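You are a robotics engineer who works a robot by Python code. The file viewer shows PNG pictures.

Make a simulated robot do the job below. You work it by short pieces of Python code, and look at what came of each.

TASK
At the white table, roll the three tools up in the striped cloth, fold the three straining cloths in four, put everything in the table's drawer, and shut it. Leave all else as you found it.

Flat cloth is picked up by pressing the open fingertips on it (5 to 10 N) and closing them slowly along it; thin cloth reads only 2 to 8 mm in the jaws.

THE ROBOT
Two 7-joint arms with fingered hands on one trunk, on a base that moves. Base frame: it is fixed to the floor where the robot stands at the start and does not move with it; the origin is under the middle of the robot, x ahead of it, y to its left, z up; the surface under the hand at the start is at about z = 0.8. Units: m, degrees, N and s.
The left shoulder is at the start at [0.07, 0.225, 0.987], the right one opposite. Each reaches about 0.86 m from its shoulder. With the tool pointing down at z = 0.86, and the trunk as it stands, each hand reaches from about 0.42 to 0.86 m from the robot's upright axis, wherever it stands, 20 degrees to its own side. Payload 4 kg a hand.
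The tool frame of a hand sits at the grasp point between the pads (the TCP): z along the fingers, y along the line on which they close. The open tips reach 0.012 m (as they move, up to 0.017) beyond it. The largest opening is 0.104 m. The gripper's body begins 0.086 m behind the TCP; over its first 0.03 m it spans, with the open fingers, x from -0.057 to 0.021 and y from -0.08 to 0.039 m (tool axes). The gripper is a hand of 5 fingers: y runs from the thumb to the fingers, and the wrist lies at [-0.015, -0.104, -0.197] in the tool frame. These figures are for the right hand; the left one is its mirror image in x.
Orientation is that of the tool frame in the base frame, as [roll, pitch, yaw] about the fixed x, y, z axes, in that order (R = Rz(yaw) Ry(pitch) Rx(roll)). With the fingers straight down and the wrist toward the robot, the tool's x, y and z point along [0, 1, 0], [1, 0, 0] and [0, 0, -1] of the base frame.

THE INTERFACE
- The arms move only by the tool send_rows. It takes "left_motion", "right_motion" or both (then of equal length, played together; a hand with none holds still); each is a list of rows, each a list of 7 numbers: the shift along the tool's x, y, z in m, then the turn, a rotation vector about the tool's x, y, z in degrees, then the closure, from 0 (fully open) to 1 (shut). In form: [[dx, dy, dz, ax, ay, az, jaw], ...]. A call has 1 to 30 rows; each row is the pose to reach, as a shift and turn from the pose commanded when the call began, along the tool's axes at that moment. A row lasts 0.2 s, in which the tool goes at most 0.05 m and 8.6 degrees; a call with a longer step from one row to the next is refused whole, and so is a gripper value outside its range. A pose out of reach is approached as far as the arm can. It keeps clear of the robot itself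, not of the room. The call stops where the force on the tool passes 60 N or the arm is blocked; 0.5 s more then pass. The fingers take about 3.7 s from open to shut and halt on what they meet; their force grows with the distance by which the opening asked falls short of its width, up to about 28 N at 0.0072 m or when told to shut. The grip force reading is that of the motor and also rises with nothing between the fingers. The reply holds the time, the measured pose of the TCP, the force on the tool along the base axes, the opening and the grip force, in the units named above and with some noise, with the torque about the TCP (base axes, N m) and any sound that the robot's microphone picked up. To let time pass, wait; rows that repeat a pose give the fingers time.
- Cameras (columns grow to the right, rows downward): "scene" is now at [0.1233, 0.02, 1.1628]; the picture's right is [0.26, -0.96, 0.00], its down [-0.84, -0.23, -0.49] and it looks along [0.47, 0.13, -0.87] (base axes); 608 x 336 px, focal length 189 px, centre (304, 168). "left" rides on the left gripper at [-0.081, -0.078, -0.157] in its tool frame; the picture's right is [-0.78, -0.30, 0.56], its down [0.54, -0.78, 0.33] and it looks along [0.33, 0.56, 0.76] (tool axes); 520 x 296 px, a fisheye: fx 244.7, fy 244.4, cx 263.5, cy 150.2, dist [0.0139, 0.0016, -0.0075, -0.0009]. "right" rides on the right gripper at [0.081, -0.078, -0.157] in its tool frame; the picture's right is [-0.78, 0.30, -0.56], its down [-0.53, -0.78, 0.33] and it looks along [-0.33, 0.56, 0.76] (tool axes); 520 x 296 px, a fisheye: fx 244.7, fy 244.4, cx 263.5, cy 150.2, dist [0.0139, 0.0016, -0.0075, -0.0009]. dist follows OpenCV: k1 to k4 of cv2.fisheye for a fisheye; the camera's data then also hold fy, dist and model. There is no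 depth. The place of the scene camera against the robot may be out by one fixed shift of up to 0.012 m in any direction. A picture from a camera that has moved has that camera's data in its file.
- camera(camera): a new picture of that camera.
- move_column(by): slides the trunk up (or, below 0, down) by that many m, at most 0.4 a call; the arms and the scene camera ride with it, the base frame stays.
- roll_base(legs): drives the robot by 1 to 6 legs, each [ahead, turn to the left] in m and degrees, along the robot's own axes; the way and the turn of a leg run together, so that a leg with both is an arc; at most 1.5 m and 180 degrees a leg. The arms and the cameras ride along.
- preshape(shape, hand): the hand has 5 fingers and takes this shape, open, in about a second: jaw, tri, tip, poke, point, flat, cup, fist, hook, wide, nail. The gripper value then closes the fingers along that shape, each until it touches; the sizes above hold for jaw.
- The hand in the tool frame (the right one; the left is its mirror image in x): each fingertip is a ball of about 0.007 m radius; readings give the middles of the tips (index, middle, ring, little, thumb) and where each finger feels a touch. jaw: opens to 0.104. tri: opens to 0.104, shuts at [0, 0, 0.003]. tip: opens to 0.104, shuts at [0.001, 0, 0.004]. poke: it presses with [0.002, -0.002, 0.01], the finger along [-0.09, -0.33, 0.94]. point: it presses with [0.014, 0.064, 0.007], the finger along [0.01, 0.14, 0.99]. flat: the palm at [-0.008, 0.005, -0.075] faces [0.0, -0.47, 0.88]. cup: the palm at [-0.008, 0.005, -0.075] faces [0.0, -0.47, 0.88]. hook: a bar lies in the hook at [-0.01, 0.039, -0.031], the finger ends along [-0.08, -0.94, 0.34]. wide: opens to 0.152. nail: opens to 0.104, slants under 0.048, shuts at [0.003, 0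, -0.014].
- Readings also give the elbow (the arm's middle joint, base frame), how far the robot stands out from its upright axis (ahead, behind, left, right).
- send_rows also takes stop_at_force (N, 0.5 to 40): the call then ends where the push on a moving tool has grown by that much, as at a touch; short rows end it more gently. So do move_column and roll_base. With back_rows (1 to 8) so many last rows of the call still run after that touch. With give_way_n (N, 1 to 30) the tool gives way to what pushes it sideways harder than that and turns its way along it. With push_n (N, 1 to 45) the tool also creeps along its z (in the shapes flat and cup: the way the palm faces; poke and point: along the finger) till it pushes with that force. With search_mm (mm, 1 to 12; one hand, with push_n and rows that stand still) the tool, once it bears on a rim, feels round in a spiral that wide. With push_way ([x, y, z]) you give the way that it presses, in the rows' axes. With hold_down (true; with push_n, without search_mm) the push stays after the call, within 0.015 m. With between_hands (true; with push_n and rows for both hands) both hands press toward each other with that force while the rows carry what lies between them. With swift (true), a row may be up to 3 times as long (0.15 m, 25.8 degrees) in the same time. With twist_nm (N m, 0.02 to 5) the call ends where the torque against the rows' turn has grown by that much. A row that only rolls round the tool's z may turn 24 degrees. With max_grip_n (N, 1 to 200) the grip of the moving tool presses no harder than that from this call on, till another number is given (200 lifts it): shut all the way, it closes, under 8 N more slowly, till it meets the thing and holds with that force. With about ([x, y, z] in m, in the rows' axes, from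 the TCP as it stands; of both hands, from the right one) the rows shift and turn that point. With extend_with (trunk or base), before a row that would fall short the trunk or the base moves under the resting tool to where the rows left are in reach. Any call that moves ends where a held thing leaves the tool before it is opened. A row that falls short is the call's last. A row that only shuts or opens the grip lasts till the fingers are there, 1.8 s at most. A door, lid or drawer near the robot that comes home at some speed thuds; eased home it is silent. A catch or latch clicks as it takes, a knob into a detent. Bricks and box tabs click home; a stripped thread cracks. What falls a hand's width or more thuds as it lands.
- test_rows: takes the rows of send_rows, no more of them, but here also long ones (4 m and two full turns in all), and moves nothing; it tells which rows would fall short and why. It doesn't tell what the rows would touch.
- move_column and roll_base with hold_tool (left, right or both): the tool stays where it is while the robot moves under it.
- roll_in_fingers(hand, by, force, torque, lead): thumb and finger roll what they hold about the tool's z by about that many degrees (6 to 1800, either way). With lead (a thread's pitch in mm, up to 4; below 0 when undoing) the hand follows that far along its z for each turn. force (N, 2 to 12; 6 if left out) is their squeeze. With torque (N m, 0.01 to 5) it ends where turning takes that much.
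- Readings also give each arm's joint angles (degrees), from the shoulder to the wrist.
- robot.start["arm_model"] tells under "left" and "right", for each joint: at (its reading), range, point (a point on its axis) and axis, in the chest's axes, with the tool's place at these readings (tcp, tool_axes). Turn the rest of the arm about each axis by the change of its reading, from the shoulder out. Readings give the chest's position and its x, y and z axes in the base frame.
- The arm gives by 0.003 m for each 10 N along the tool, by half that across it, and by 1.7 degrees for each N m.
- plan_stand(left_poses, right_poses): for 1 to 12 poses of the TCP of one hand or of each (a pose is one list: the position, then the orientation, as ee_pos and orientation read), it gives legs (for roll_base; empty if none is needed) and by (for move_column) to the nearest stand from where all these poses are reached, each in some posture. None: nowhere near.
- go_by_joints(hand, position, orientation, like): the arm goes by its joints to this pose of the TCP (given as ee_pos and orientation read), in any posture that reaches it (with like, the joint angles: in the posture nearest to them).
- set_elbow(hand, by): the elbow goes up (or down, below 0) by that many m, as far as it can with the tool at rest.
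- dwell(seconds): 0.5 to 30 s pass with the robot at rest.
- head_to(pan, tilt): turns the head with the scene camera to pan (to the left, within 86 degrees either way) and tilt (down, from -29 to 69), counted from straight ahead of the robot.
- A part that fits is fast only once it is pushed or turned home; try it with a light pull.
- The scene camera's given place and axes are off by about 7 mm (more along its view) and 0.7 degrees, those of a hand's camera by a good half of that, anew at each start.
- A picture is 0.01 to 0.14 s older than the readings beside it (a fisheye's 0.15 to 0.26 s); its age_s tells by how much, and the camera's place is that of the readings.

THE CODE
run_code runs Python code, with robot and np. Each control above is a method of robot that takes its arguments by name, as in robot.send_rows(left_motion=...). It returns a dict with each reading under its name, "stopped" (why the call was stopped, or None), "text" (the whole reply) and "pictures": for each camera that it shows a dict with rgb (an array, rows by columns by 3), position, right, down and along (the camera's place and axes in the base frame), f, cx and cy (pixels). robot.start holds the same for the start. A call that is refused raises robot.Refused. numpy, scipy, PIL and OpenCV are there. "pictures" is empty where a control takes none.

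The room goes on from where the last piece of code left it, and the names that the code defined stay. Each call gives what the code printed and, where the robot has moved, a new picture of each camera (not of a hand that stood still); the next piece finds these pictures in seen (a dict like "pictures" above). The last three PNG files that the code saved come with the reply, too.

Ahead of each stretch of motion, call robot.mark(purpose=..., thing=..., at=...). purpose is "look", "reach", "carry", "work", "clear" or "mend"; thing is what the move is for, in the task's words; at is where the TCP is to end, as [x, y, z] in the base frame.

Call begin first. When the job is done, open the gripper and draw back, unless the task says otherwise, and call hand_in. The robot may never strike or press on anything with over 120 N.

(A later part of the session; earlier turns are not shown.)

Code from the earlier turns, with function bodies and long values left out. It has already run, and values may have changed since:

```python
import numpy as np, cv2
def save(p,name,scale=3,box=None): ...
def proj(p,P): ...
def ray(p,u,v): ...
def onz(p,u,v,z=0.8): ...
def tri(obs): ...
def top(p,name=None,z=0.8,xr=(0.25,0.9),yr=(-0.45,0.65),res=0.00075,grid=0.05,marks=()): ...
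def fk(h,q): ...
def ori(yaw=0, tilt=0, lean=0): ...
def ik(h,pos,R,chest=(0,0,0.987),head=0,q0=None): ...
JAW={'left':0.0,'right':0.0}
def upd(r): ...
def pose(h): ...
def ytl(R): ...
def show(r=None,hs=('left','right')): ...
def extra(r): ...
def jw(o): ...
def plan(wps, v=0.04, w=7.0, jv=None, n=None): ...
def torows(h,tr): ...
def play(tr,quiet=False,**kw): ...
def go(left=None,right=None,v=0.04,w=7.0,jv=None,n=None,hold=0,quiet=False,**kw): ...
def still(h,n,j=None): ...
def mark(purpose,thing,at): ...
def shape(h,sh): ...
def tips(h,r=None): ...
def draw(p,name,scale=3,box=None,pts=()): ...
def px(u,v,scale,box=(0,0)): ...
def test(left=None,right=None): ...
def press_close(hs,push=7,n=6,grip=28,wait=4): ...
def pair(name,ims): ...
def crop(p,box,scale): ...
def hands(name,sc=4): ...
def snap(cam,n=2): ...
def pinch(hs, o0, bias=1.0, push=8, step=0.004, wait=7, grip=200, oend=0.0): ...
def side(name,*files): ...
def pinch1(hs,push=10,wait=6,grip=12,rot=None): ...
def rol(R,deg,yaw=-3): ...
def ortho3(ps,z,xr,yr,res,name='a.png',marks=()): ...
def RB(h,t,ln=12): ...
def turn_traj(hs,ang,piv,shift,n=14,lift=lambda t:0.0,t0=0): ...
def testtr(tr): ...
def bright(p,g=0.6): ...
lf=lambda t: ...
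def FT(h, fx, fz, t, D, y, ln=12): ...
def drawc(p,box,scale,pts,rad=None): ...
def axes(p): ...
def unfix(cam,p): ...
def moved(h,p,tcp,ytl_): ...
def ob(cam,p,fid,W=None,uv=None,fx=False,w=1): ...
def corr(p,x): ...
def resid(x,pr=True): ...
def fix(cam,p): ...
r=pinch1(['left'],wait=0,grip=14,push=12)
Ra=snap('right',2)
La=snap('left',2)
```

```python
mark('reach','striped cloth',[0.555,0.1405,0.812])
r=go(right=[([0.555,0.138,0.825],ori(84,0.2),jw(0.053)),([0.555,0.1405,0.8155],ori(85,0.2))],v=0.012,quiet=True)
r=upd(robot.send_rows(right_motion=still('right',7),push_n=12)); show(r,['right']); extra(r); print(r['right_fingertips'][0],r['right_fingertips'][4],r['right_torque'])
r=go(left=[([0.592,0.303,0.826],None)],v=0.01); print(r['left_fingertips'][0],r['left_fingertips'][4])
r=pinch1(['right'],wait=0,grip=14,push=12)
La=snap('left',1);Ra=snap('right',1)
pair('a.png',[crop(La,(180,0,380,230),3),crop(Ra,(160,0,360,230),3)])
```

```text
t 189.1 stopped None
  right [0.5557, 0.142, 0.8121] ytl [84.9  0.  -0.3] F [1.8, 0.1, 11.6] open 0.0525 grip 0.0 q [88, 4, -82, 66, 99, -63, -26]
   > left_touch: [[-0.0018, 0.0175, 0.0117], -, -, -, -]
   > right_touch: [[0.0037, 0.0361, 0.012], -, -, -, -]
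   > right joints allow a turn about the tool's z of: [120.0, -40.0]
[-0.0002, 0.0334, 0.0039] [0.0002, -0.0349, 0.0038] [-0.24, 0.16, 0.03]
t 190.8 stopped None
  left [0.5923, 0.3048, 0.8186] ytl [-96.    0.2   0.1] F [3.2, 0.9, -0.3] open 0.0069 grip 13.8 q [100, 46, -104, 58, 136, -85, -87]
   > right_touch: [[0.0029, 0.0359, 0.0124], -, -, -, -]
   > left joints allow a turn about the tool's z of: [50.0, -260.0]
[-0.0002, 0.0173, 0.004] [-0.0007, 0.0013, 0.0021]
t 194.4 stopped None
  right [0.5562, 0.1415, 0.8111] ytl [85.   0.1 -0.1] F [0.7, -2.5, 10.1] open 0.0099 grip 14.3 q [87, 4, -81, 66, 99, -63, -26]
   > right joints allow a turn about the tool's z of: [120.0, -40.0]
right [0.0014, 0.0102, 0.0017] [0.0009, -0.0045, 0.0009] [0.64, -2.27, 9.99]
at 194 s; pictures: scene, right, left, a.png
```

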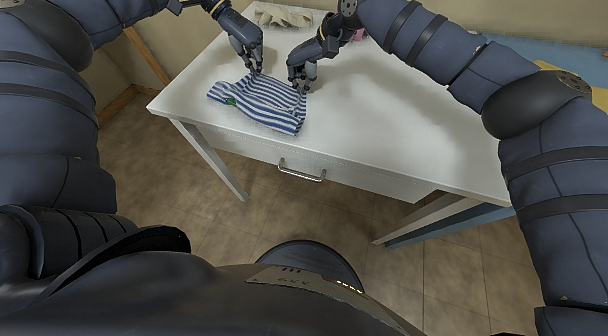

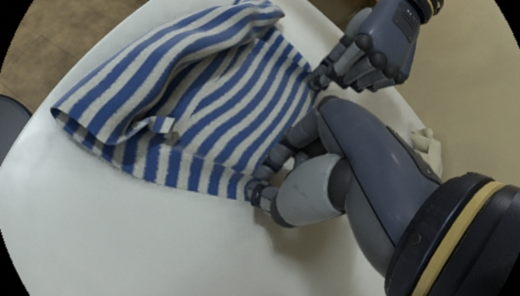

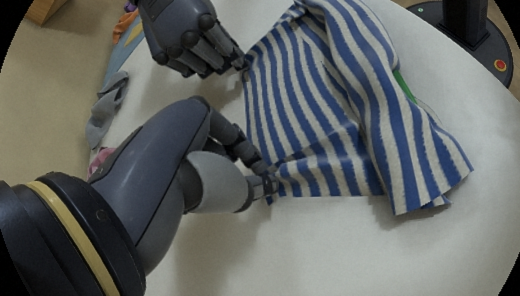

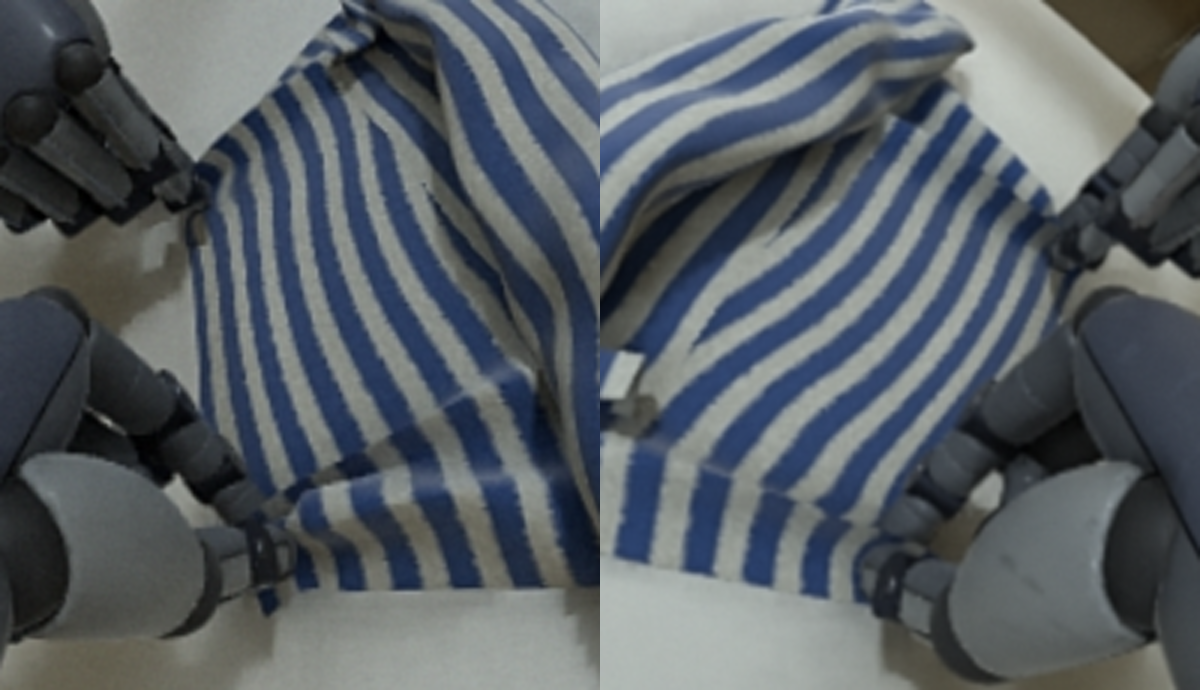

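```python
YAW=-2.5
RL=ori(-92,0.2);RR=ori(88,0.2)
Lw=[([0.62,0.312,0.826],rol(RL,-6)),([0.675,0.315,0.832],rol(RL,-18))]
Rw=[([0.595,0.147,0.826],rol(RR,-6)),([0.675,0.152,0.832],rol(RR,-18))]
test(left=Lw,right=Rw)
mark('work','striped cloth with the tools',[0.675,0.315,0.832])
r=go(left=Lw,right=Rw,v=0.02)
La=snap('left',2);Ra=snap('right',2);Sa=snap('scene')
ortho3([La,Ra],0.812,(0.42,0.72),(0.03,0.43),0.0005)
```

```text
every row is in reach
t 197.3 stopped None
  left [0.6749, 0.3151, 0.8319] ytl [-92.   -0.1  18. ] F [4.5, 0.9, -0.9] open 0.0066 grip 13.8 q [97, 43, -98, 50, 133, -74, -97]
  right [0.6746, 0.152, 0.8263] ytl [ 88.1   1.  -17.9] F [-0.1, 1.3, 0.6] open 0.0092 grip 13.7 q [91, -9, -82, 36, 99, -58, -53]
   > left joints allow a turn about the tool's z of: [30.0, -60.0]
   > right joints allow a turn about the tool's z of: [110.0, -10.0]
at 198 s; pictures: scene, right, left, a.png
```

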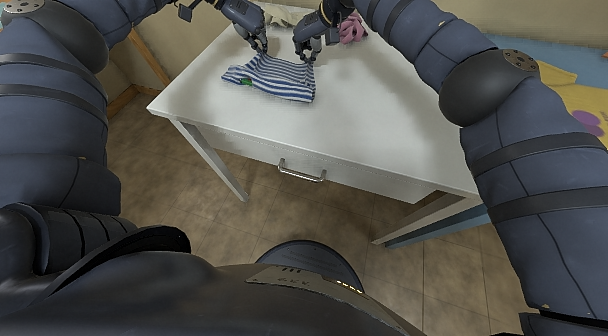

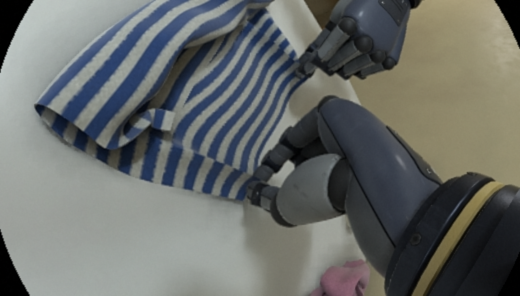

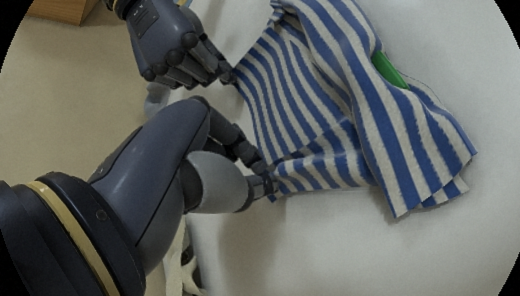

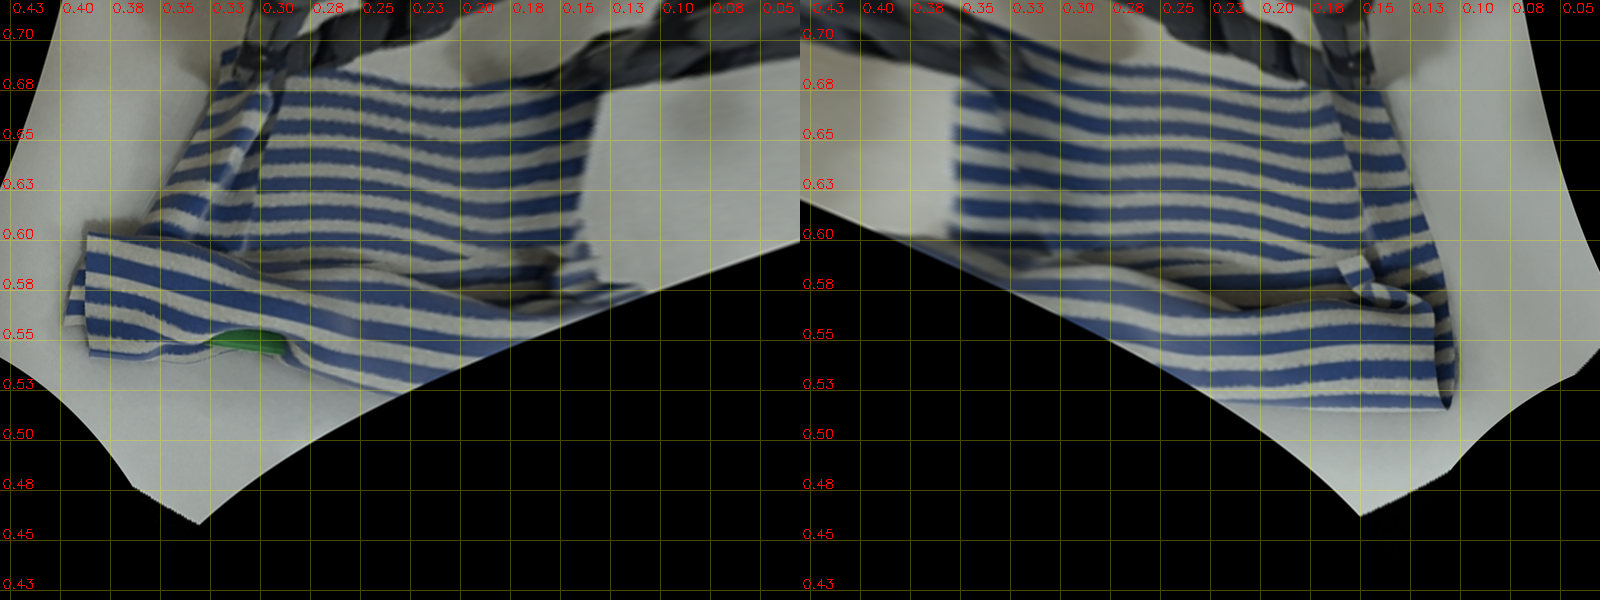

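```python
Lw=[([0.652,0.315,0.872],rol(RL,-22)),([0.615,0.315,0.90],rol(RL,-26)),([0.578,0.315,0.908],rol(RL,-30))]
Rw=[([0.648,0.152,0.88],rol(RR,-22)),([0.60,0.152,0.917],rol(RR,-26)),([0.555,0.152,0.926],rol(RR,-30))]
test(left=Lw,right=Rw)
mark('work','striped cloth with the tools',[0.578,0.315,0.908])
r=go(left=Lw,right=Rw,v=0.014)
La=snap('left',2);Ra=snap('right',2);Sa=snap('scene')
save(Sa,'a.png',7,(190,20,350,130))
pair('b.png',[crop(bright(La,0.8),(200,0,520,296),2.5),crop(bright(Ra,0.8),(0,0,320,296),2.5)])
```

```text
every row is in reach
t 201.2 stopped None
  left [0.5782, 0.3144, 0.908] ytl [-91.8  -0.7  29.7] F [4.2, -0.3, 0.4] open 0.0066 grip 14.5 q [109, 68, -98, 90, 126, -62, -84]
  right [0.5547, 0.1514, 0.9258] ytl [ 87.8   0.4 -29.6] F [1.2, 1.0, 0.7] open 0.0092 grip 14.1 q [106, 8, -89, 86, 84, -53, -13]
   > left joints allow a turn about the tool's z of: [120.0, -50.0]
   > right joints allow a turn about the tool's z of: [130.0, -70.0]
at 201 s; pictures: scene, right, left, a.png, b.png
```

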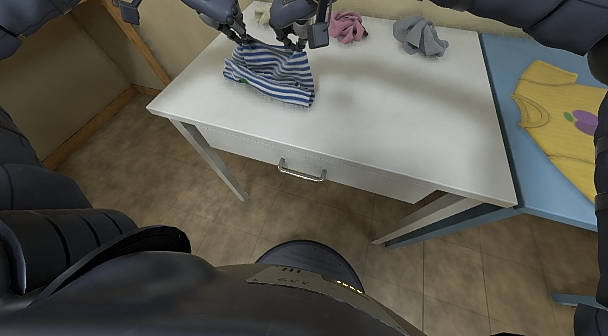

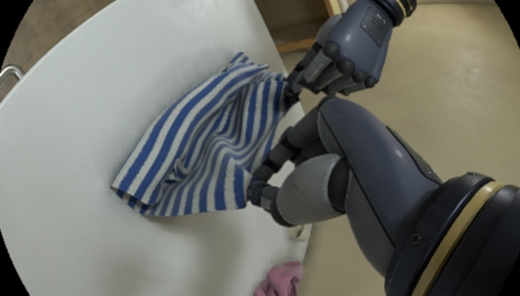

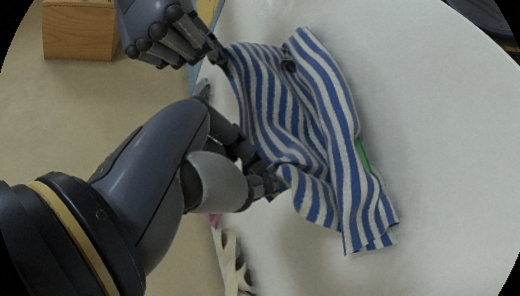

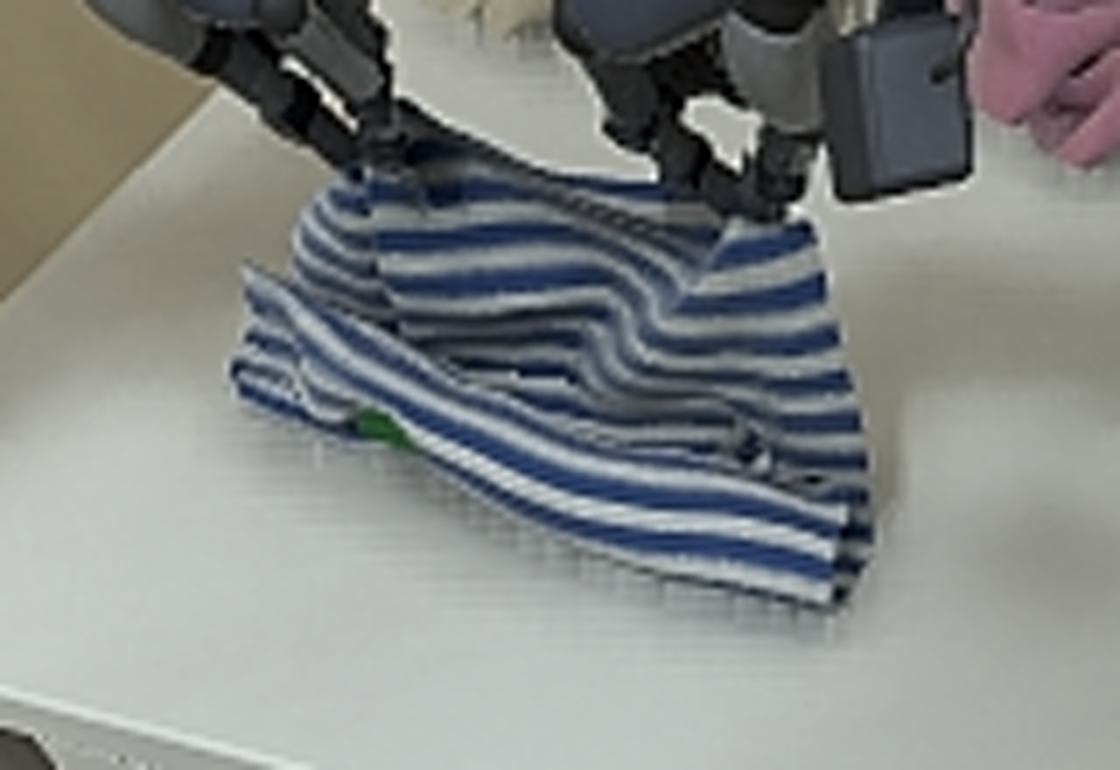

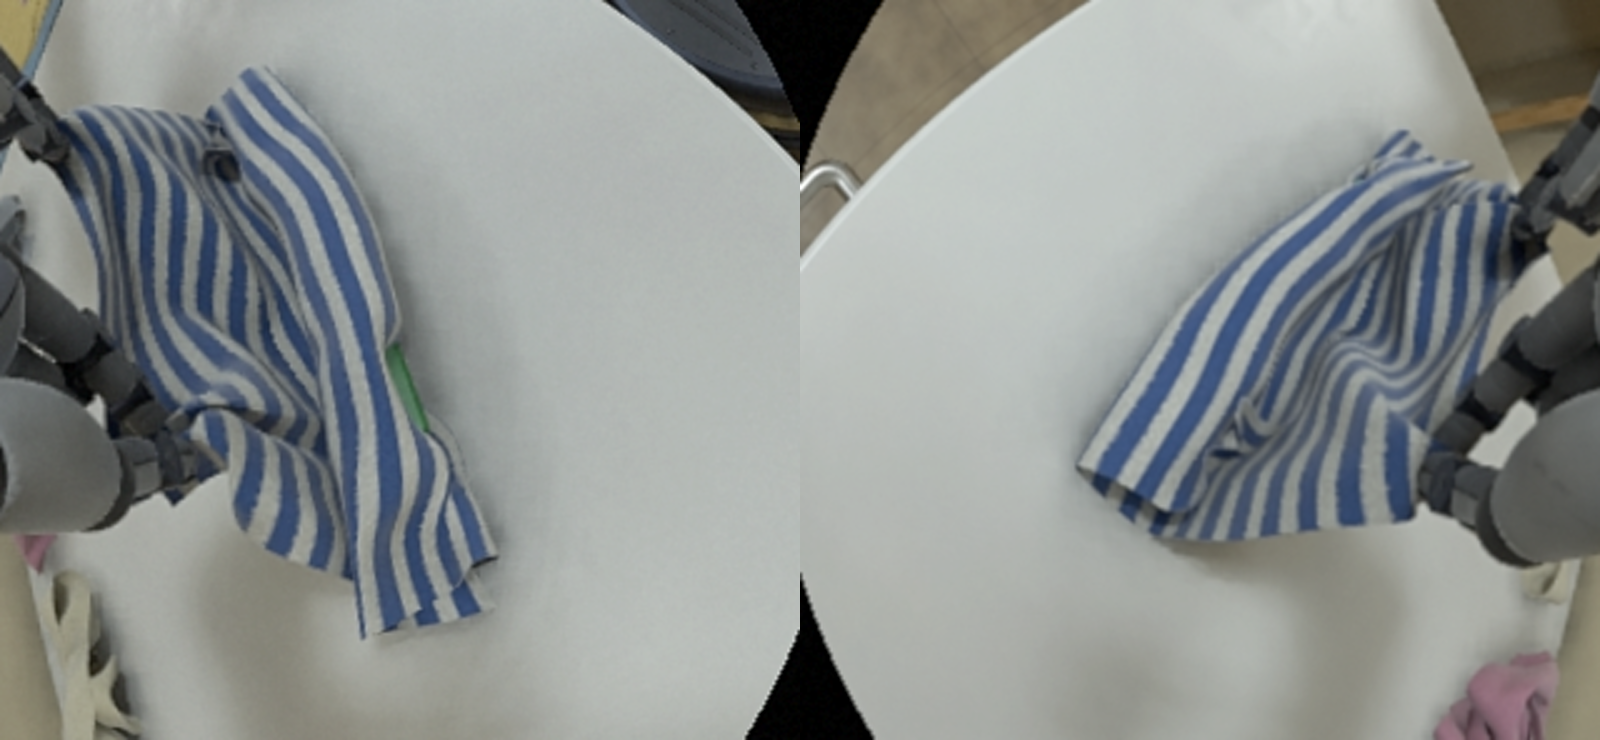

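```python
r=go(left=[([0.562,0.317,0.930],rol(RL,-32))],right=[([0.540,0.150,0.942],rol(RR,-32))],v=0.008)
La=snap('left',2);Ra=snap('right',2);Sa=snap('scene')
save(Sa,'a.png',7,(190,10,350,130))
pair('b.png',[crop(bright(La,0.8),(200,20,440,270),3.3),crop(bright(Ra,0.8),(80,20,320,270),3.3)])
```

```text
t 202.8 stopped None
  left [0.5621, 0.3172, 0.9303] ytl [-92.2  -0.1  31.8] F [3.7, 0.0, -0.9] open 0.0066 grip 14.5 q [112, 70, -97, 94, 125, -64, -82]
  right [0.5402, 0.1497, 0.9423] ytl [ 87.8   0.8 -32.3] F [0.3, -0.2, -2.1] open 0.0092 grip 14.2 q [108, 8, -89, 90, 81, -54, -9]
   > left joints allow a turn about the tool's z of: [120.0, -210.0]
   > right joints allow a turn about the tool's z of: [130.0, -80.0]
at 203 s; pictures: scene, right, left, a.png, b.png
```

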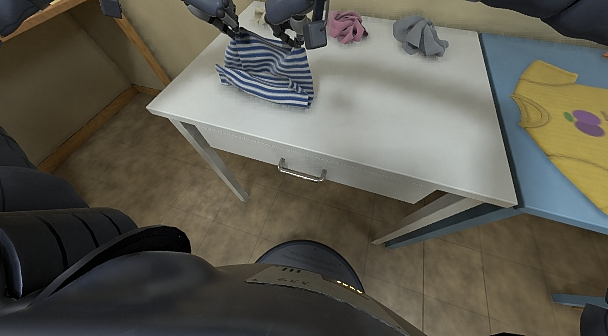

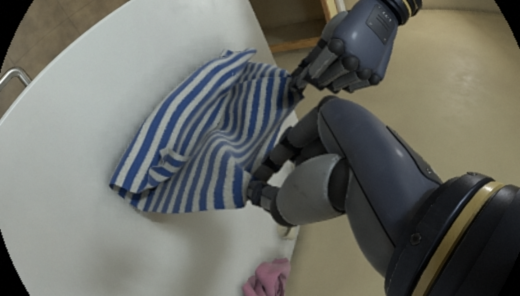

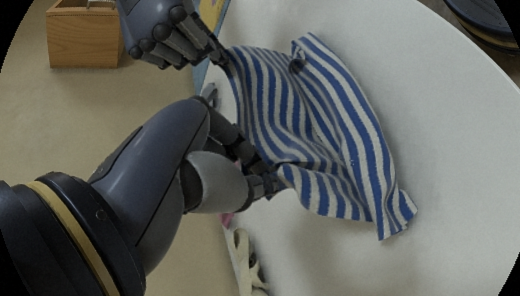

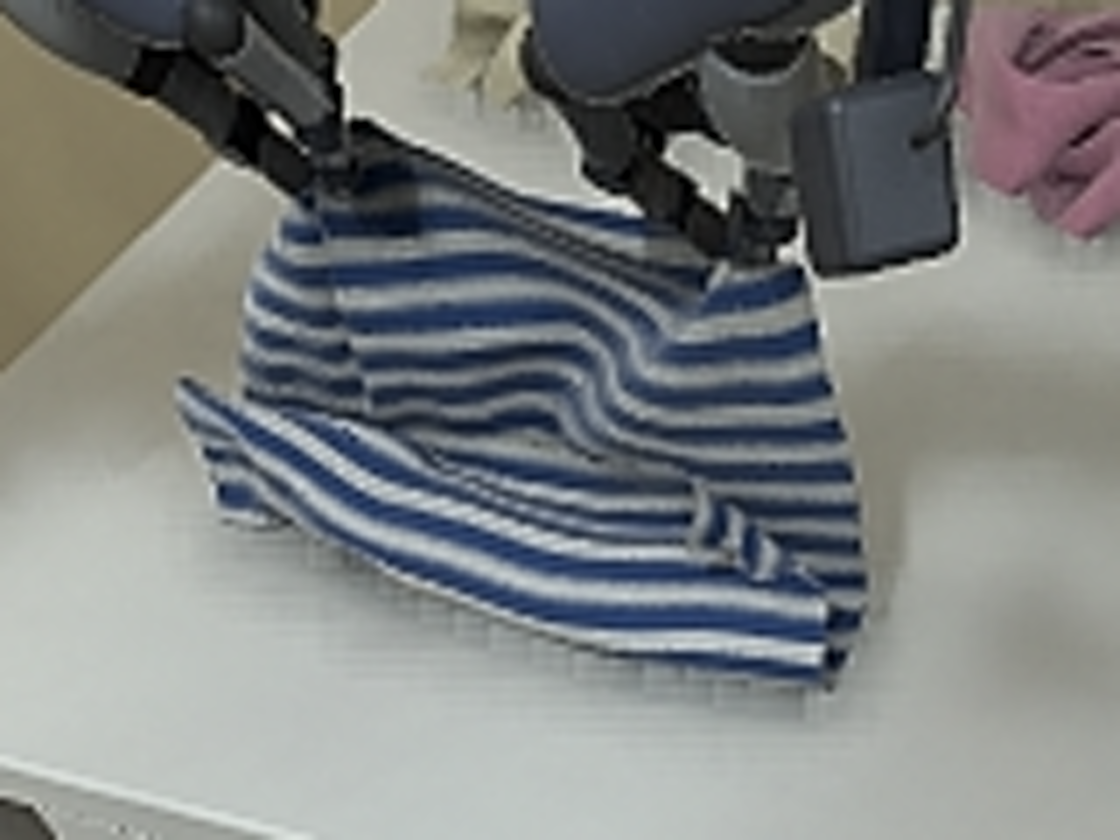

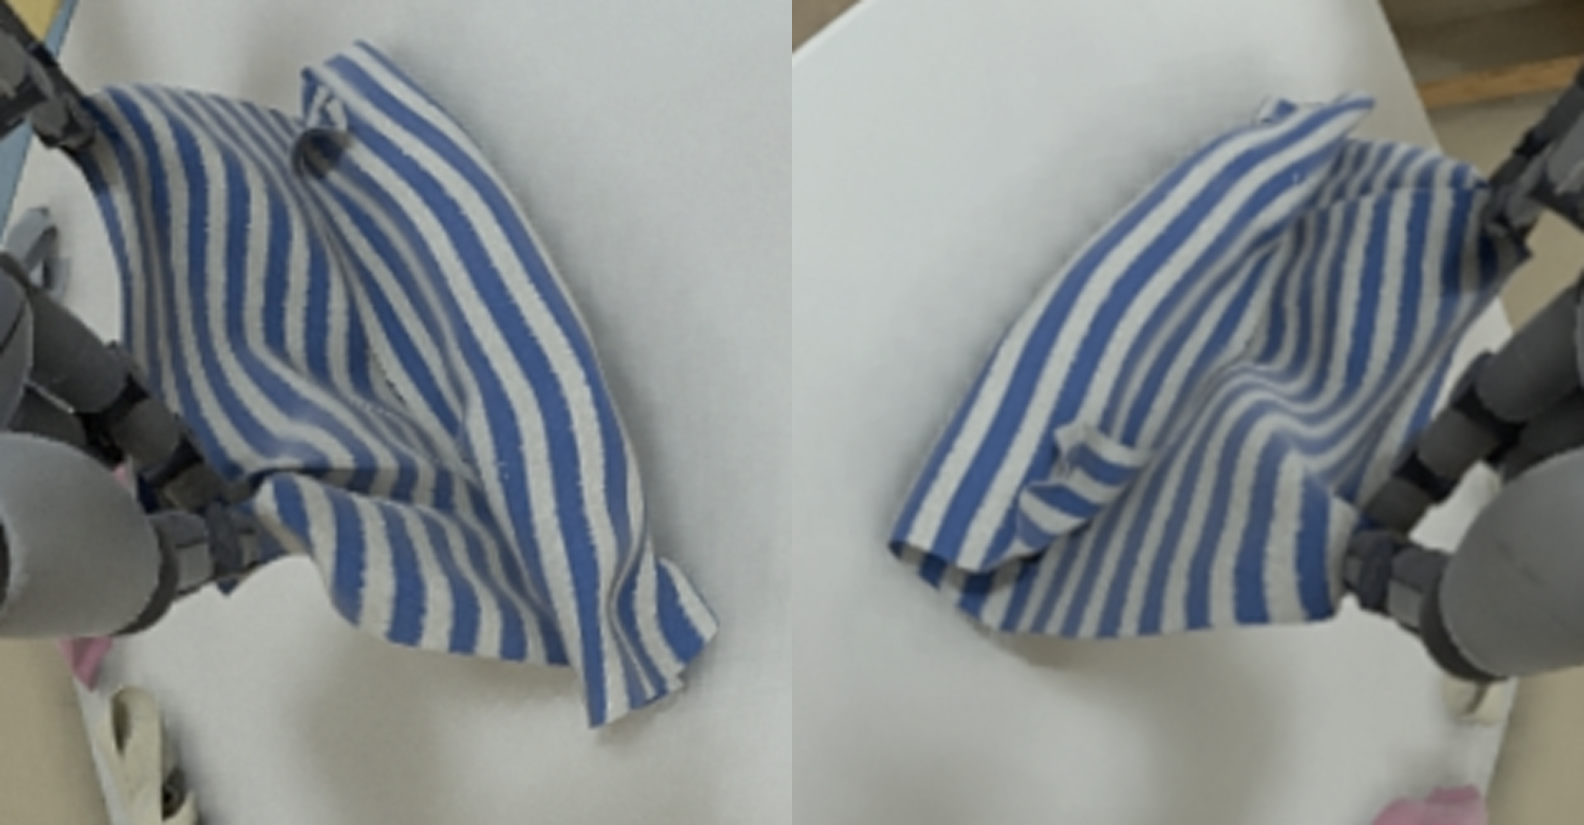

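```python
Lw=[([0.52,0.317,0.915],rol(RL,-33)),([0.48,0.317,0.868],rol(RL,-35)),([0.464,0.317,0.822],rol(RL,-35))]
Rw=[([0.495,0.151,0.923],rol(RR,-33)),([0.457,0.151,0.872],rol(RR,-35)),([0.441,0.151,0.822],rol(RR,-35))]
test(left=Lw,right=Rw)
mark('work','striped cloth with the tools',[0.464,0.317,0.822])
r=go(left=Lw,right=Rw,v=0.015)
La=snap('left',2);Ra=snap('right',2);Sa=snap('scene')
save(Sa,'a.png',7,(190,50,350,150))
pair('b.png',[crop(bright(La,0.8),(160,20,400,270),3.3),crop(bright(Ra,0.8),(120,20,360,270),3.3)])
```

```text
every row is in reach
t 206.2 stopped None
  left [0.4647, 0.3169, 0.8218] ytl [-92.   -0.3  35.2] F [2.5, -0.8, 1.6] open 0.0066 grip 14.4 q [101, 91, -100, 119, 117, -48, -86]
  right [0.4408, 0.1514, 0.8217] ytl [ 87.8   0.5 -34.7] F [1.2, -0.2, 0.9] open 0.0092 grip 14.2 q [101, 7, -98, 113, 51, -56, 24]
   > left joints allow a turn about the tool's z of: [170.0, -40.0]
   > right joints allow a turn about the tool's z of: [80.0, -110.0]
at 207 s; pictures: scene, right, left, a.png, b.png
```

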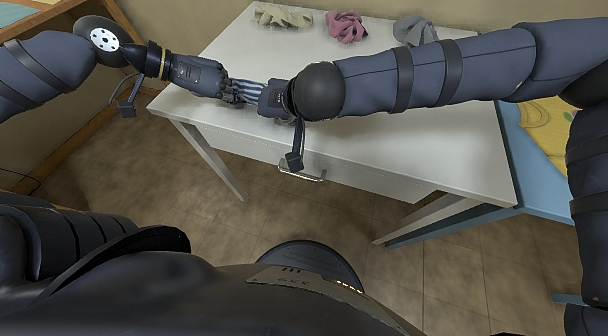

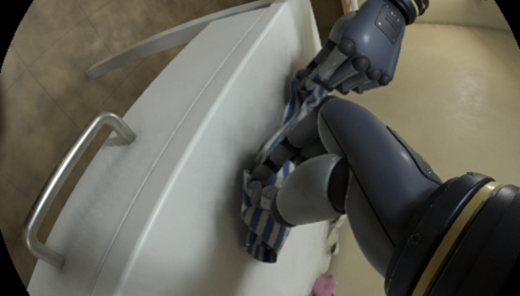

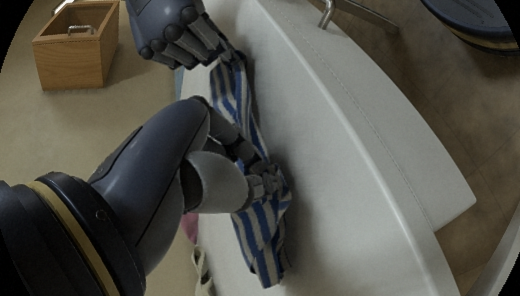

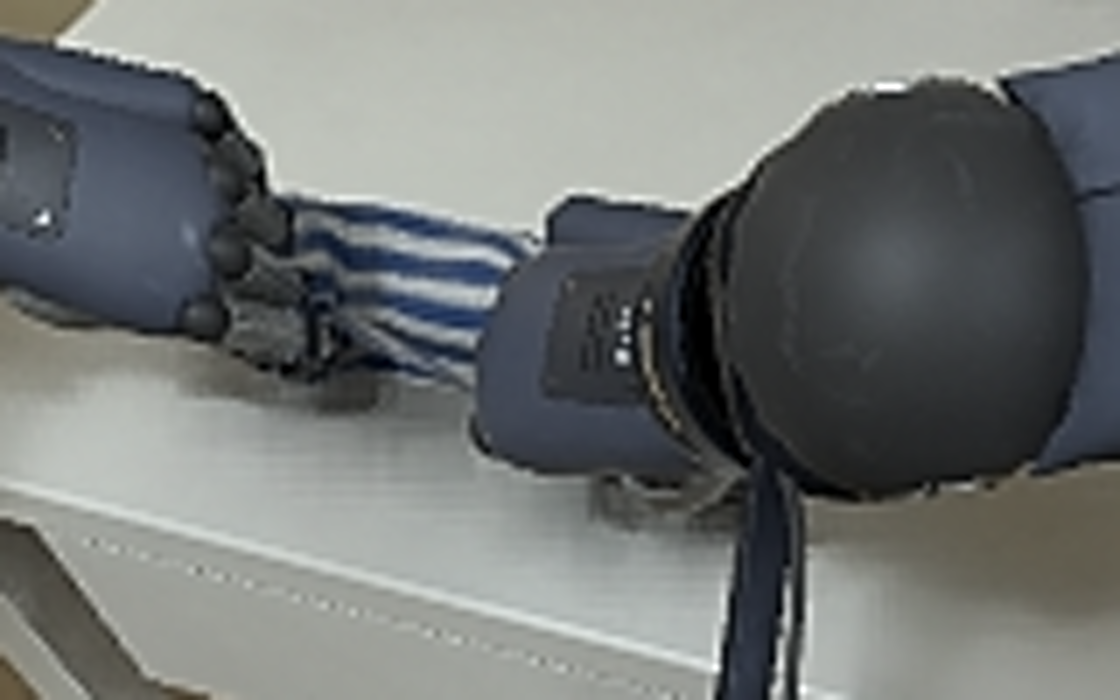

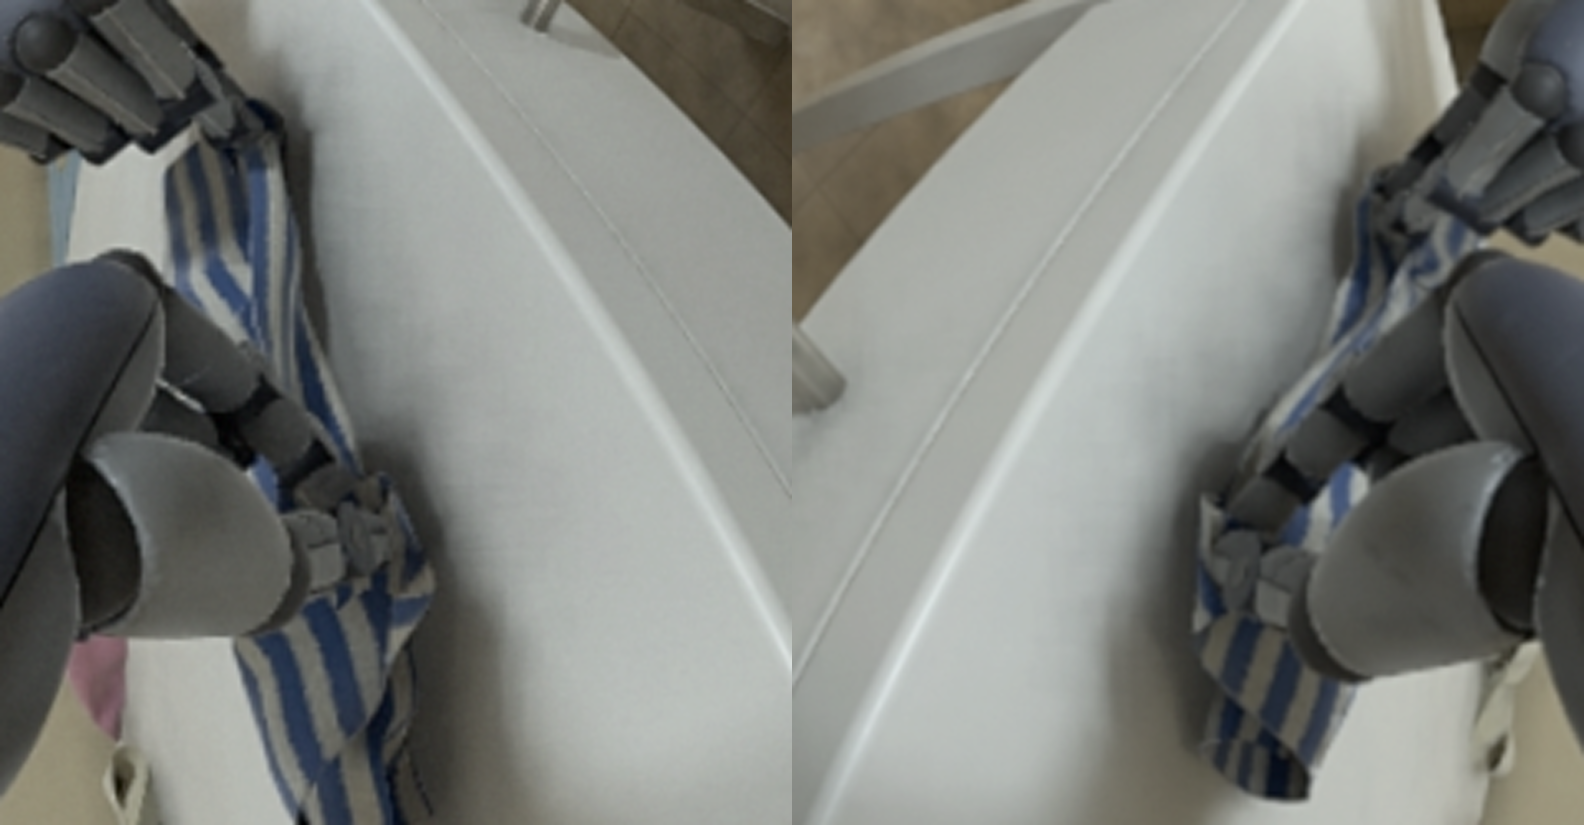

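```python
mark('clear','striped cloth with the tools',[0.52,0.335,0.885])
r=go(left=[([0.460,0.328,0.822],rol(RL,-33),jw(0.025)),([0.452,0.345,0.845],rol(RL,-22),jw(0.04)),([0.515,0.34,0.89],ori(-15,-3,-8),jw(0.07))],
     right=[([0.437,0.140,0.822],rol(RR,-33),jw(0.025)),([0.43,0.122,0.845],rol(RR,-22),jw(0.04)),([0.495,0.125,0.89],ori(8,-3,8),jw(0.07))],jv=0.055)
La=snap('left',2);Ra=snap('right',2);Sa=snap('scene')
pair('b.png',[crop(La,(200,0,520,296),2.5),crop(Ra,(0,0,320,296),2.5)])
ortho3([La,Ra],0.815,(0.38,0.66),(0.03,0.43),0.0005)
```

```text
t 212.8 stopped None
  left [0.5151, 0.3401, 0.8903] ytl [-15.   -3.1  -8.1] F [-2.4, 0.7, -2.4] open 0.0709 grip 0.1 q [114, 80, -101, 110, 94, -60, 18]
  right [0.4944, 0.1251, 0.8901] ytl [ 8.  -3.3  7.6] F [-0.9, 0.2, 0.9] open 0.07 grip 0.1 q [104, 6, -88, 100, 64, -82, 91]
   > left joints allow a turn about the tool's z of: [170.0, -170.0]
   > right joints allow a turn about the tool's z of: [90.0, -170.0]
at 213 s; pictures: scene, right, left, b.png, a.png
```

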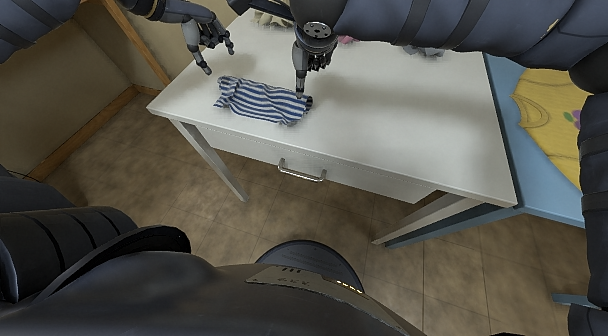

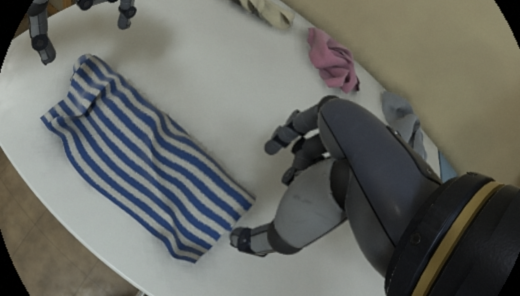

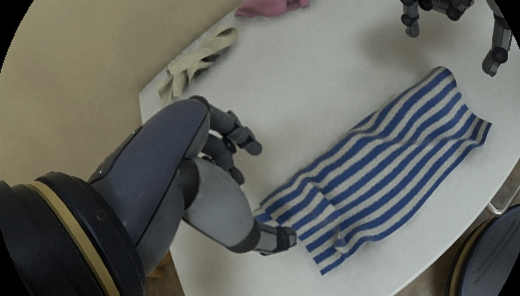

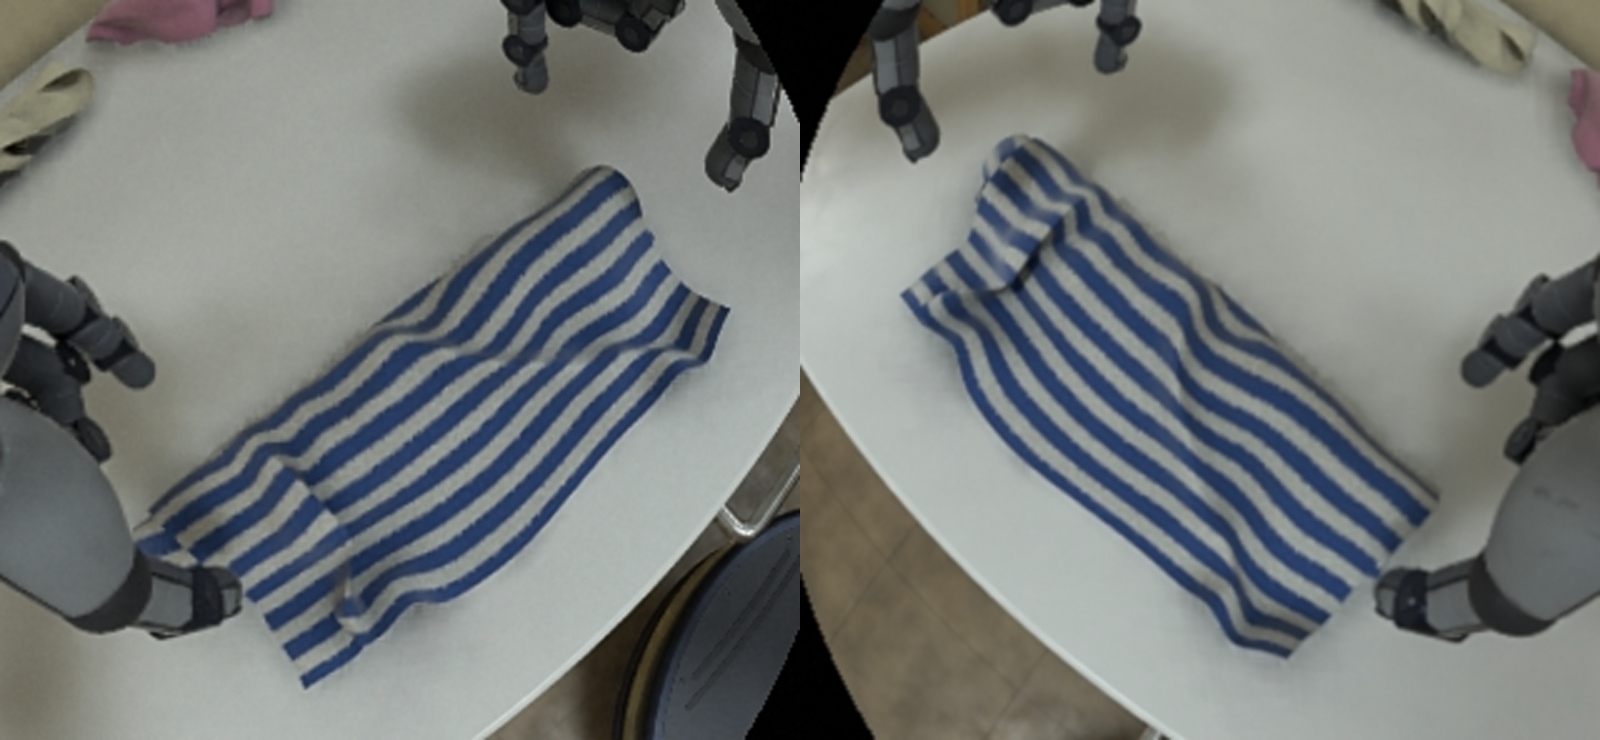

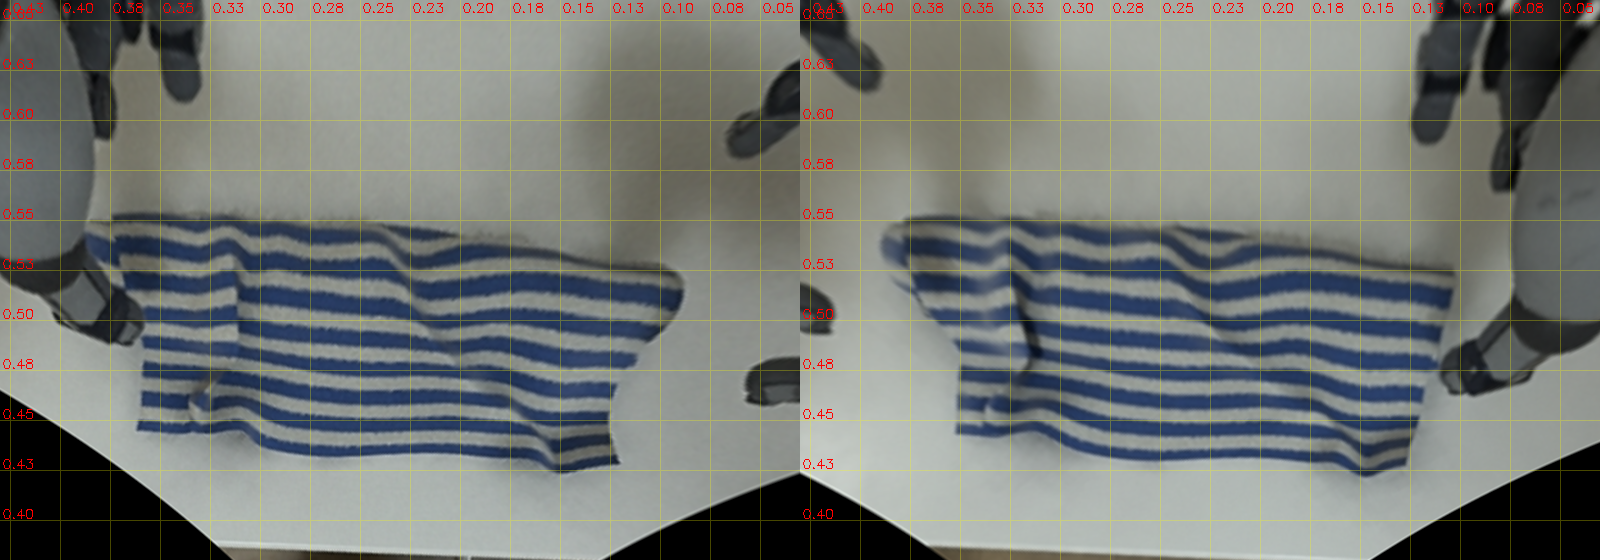

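```python
mark('reach','roll of tools',[0.512,0.234,0.815])
shape('left','jaw')
r=go(left=[([0.513,0.30,0.885],ori(-6,0,-3),jw(0.092)),([0.512,0.236,0.86],ori(-4,0,-2),jw(0.092)),([0.512,0.234,0.8165],ori(-4,0,-2),jw(0.092))],
     right=[([0.52,0.02,0.91],ori(10,0,4)),([0.55,-0.08,0.92],ori(10)),([0.56,-0.12,0.92],ori(10))],v=0.025)
r=upd(robot.send_rows(left_motion=still('left',3,1.0),max_grip_n=8)); show(r,['left']); extra(r); print(tips('left'))
La=snap('left',1);Ra=snap('right',1);Sa=snap('scene')
pair('a.png',[crop(La,(150,20,470,296),2.5),crop(Sa,(190,40,328,155),6)])
```

```text
t 216.8 stopped None
  left [0.5118, 0.2338, 0.8169] ytl [-4.1  0.2 -2.3] F [1.9, 1.7, 2.5] open 0.0898 grip 0.2 q [108, 64, -106, 123, 66, -64, 62]
  right [0.5602, -0.1205, 0.9188] ytl [9.9 0.1 0.2] F [0.1, 0.4, 0.1] open 0.07 grip 0.1 q [105, 41, -86, 106, 74, -79, 57]
   > left joints allow a turn about the tool's z of: [210.0, -120.0]
   > right joints allow a turn about the tool's z of: [140.0, -140.0]
t 220.9 stopped None
  left [0.5113, 0.2336, 0.8196] ytl [-4.1  0.2 -2.3] F [3.5, 2.6, 4.5] open 0.0152 grip 4.9 q [108, 64, -106, 122, 66, -64, 62]
   > left_touch: [-, -, -, -, [0.0007, -0.0248, 0.0085]]
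   > left joints allow a turn about the tool's z of: [210.0, -120.0]
[[0.522 0.226 0.815]
 [0.522 0.244 0.815]
 [0.522 0.26  0.816]
 [0.52  0.275 0.829]
 [0.484 0.234 0.816]]
at 222 s; pictures: scene, right, left, a.png
```

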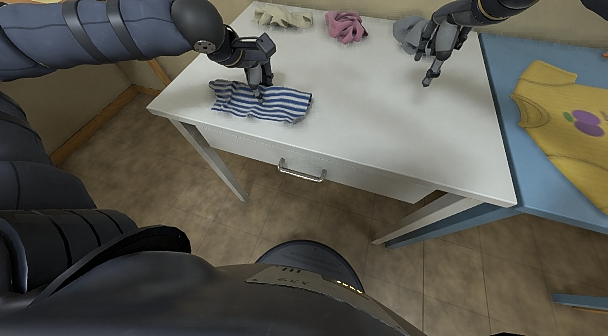

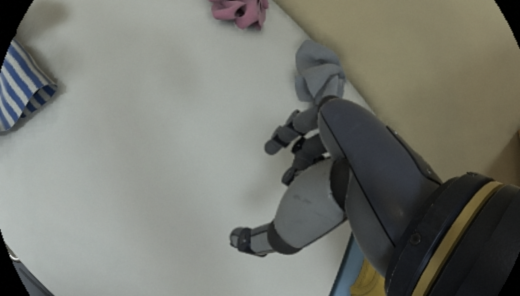

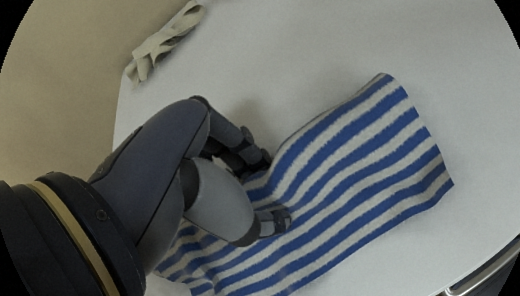

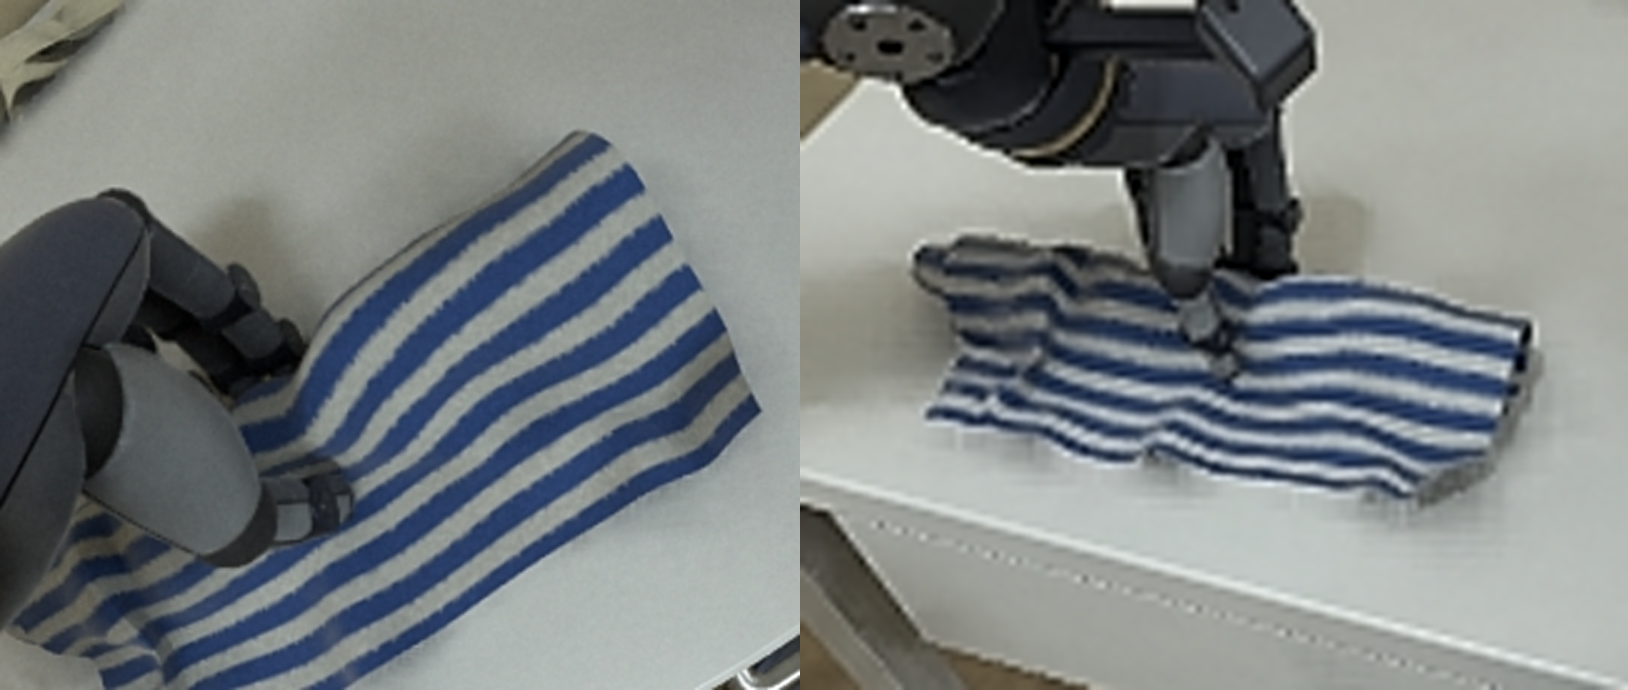

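```python
mark('mend','roll of tools',[0.58,0.234,0.82])
p,R=pose('left')
r=go(left=[(p+[0.07,0,0.001],None)],v=0.015)
JAW['left']=jw(0.03)
r=go(left=[([0.581,0.235,0.825],None,jw(0.05)),([0.578,0.26,0.862],ori(-4,-10,-6),jw(0.08)),([0.565,0.31,0.872],ori(-4,-20,-10),jw(0.09))],
     right=[([0.56,-0.09,0.92],ori(8)),([0.555,0.02,0.90],ori(2,-10,6),jw(0.08)),([0.55,0.135,0.872],ori(-3,-20,10),jw(0.09))],jv=0.055)
La=snap('left',2);Ra=snap('right',2);Sa=snap('scene')
pair('b.png',[crop(La,(200,0,520,296),2.5),crop(Ra,(0,0,320,296),2.5)])
ortho3([La,Ra],0.806,(0.44,0.68),(0.03,0.43),0.0005,marks=[tips('left')[4],tips('right')[4]])
```

```text
t 223.7 stopped None
  left [0.5808, 0.2336, 0.821] ytl [-4.1  0.2 -2.1] F [-0.6, 0.0, 7.1] open 0.0102 grip 8.0 q [107, 56, -106, 107, 70, -60, 55]
   > left_touch: [-, -, -, -, [0.0002, -0.0263, 0.0101]]
   > left joints allow a turn about the tool's z of: [180.0, -160.0]
t 228.0 stopped None
  left [0.5655, 0.3107, 0.8687] ytl [ -3.7 -20.3 -10.1] F [1.3, -0.9, 1.5] open 0.0898 grip 0.0 q [105, 79, -102, 118, 61, -41, 51]
  right [0.5499, 0.1353, 0.8714] ytl [ -3.  -19.9   9.8] F [-0.2, -0.2, 0.1] open 0.0894 grip 0.1 q [100, 2, -94, 98, 41, -87, 105]
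   > left joints allow a turn about the tool's z of: [20.0, -130.0]
   > right joints allow a turn about the tool's z of: [80.0, -70.0]
at 228 s; pictures: scene, right, left, b.png, a.png
```

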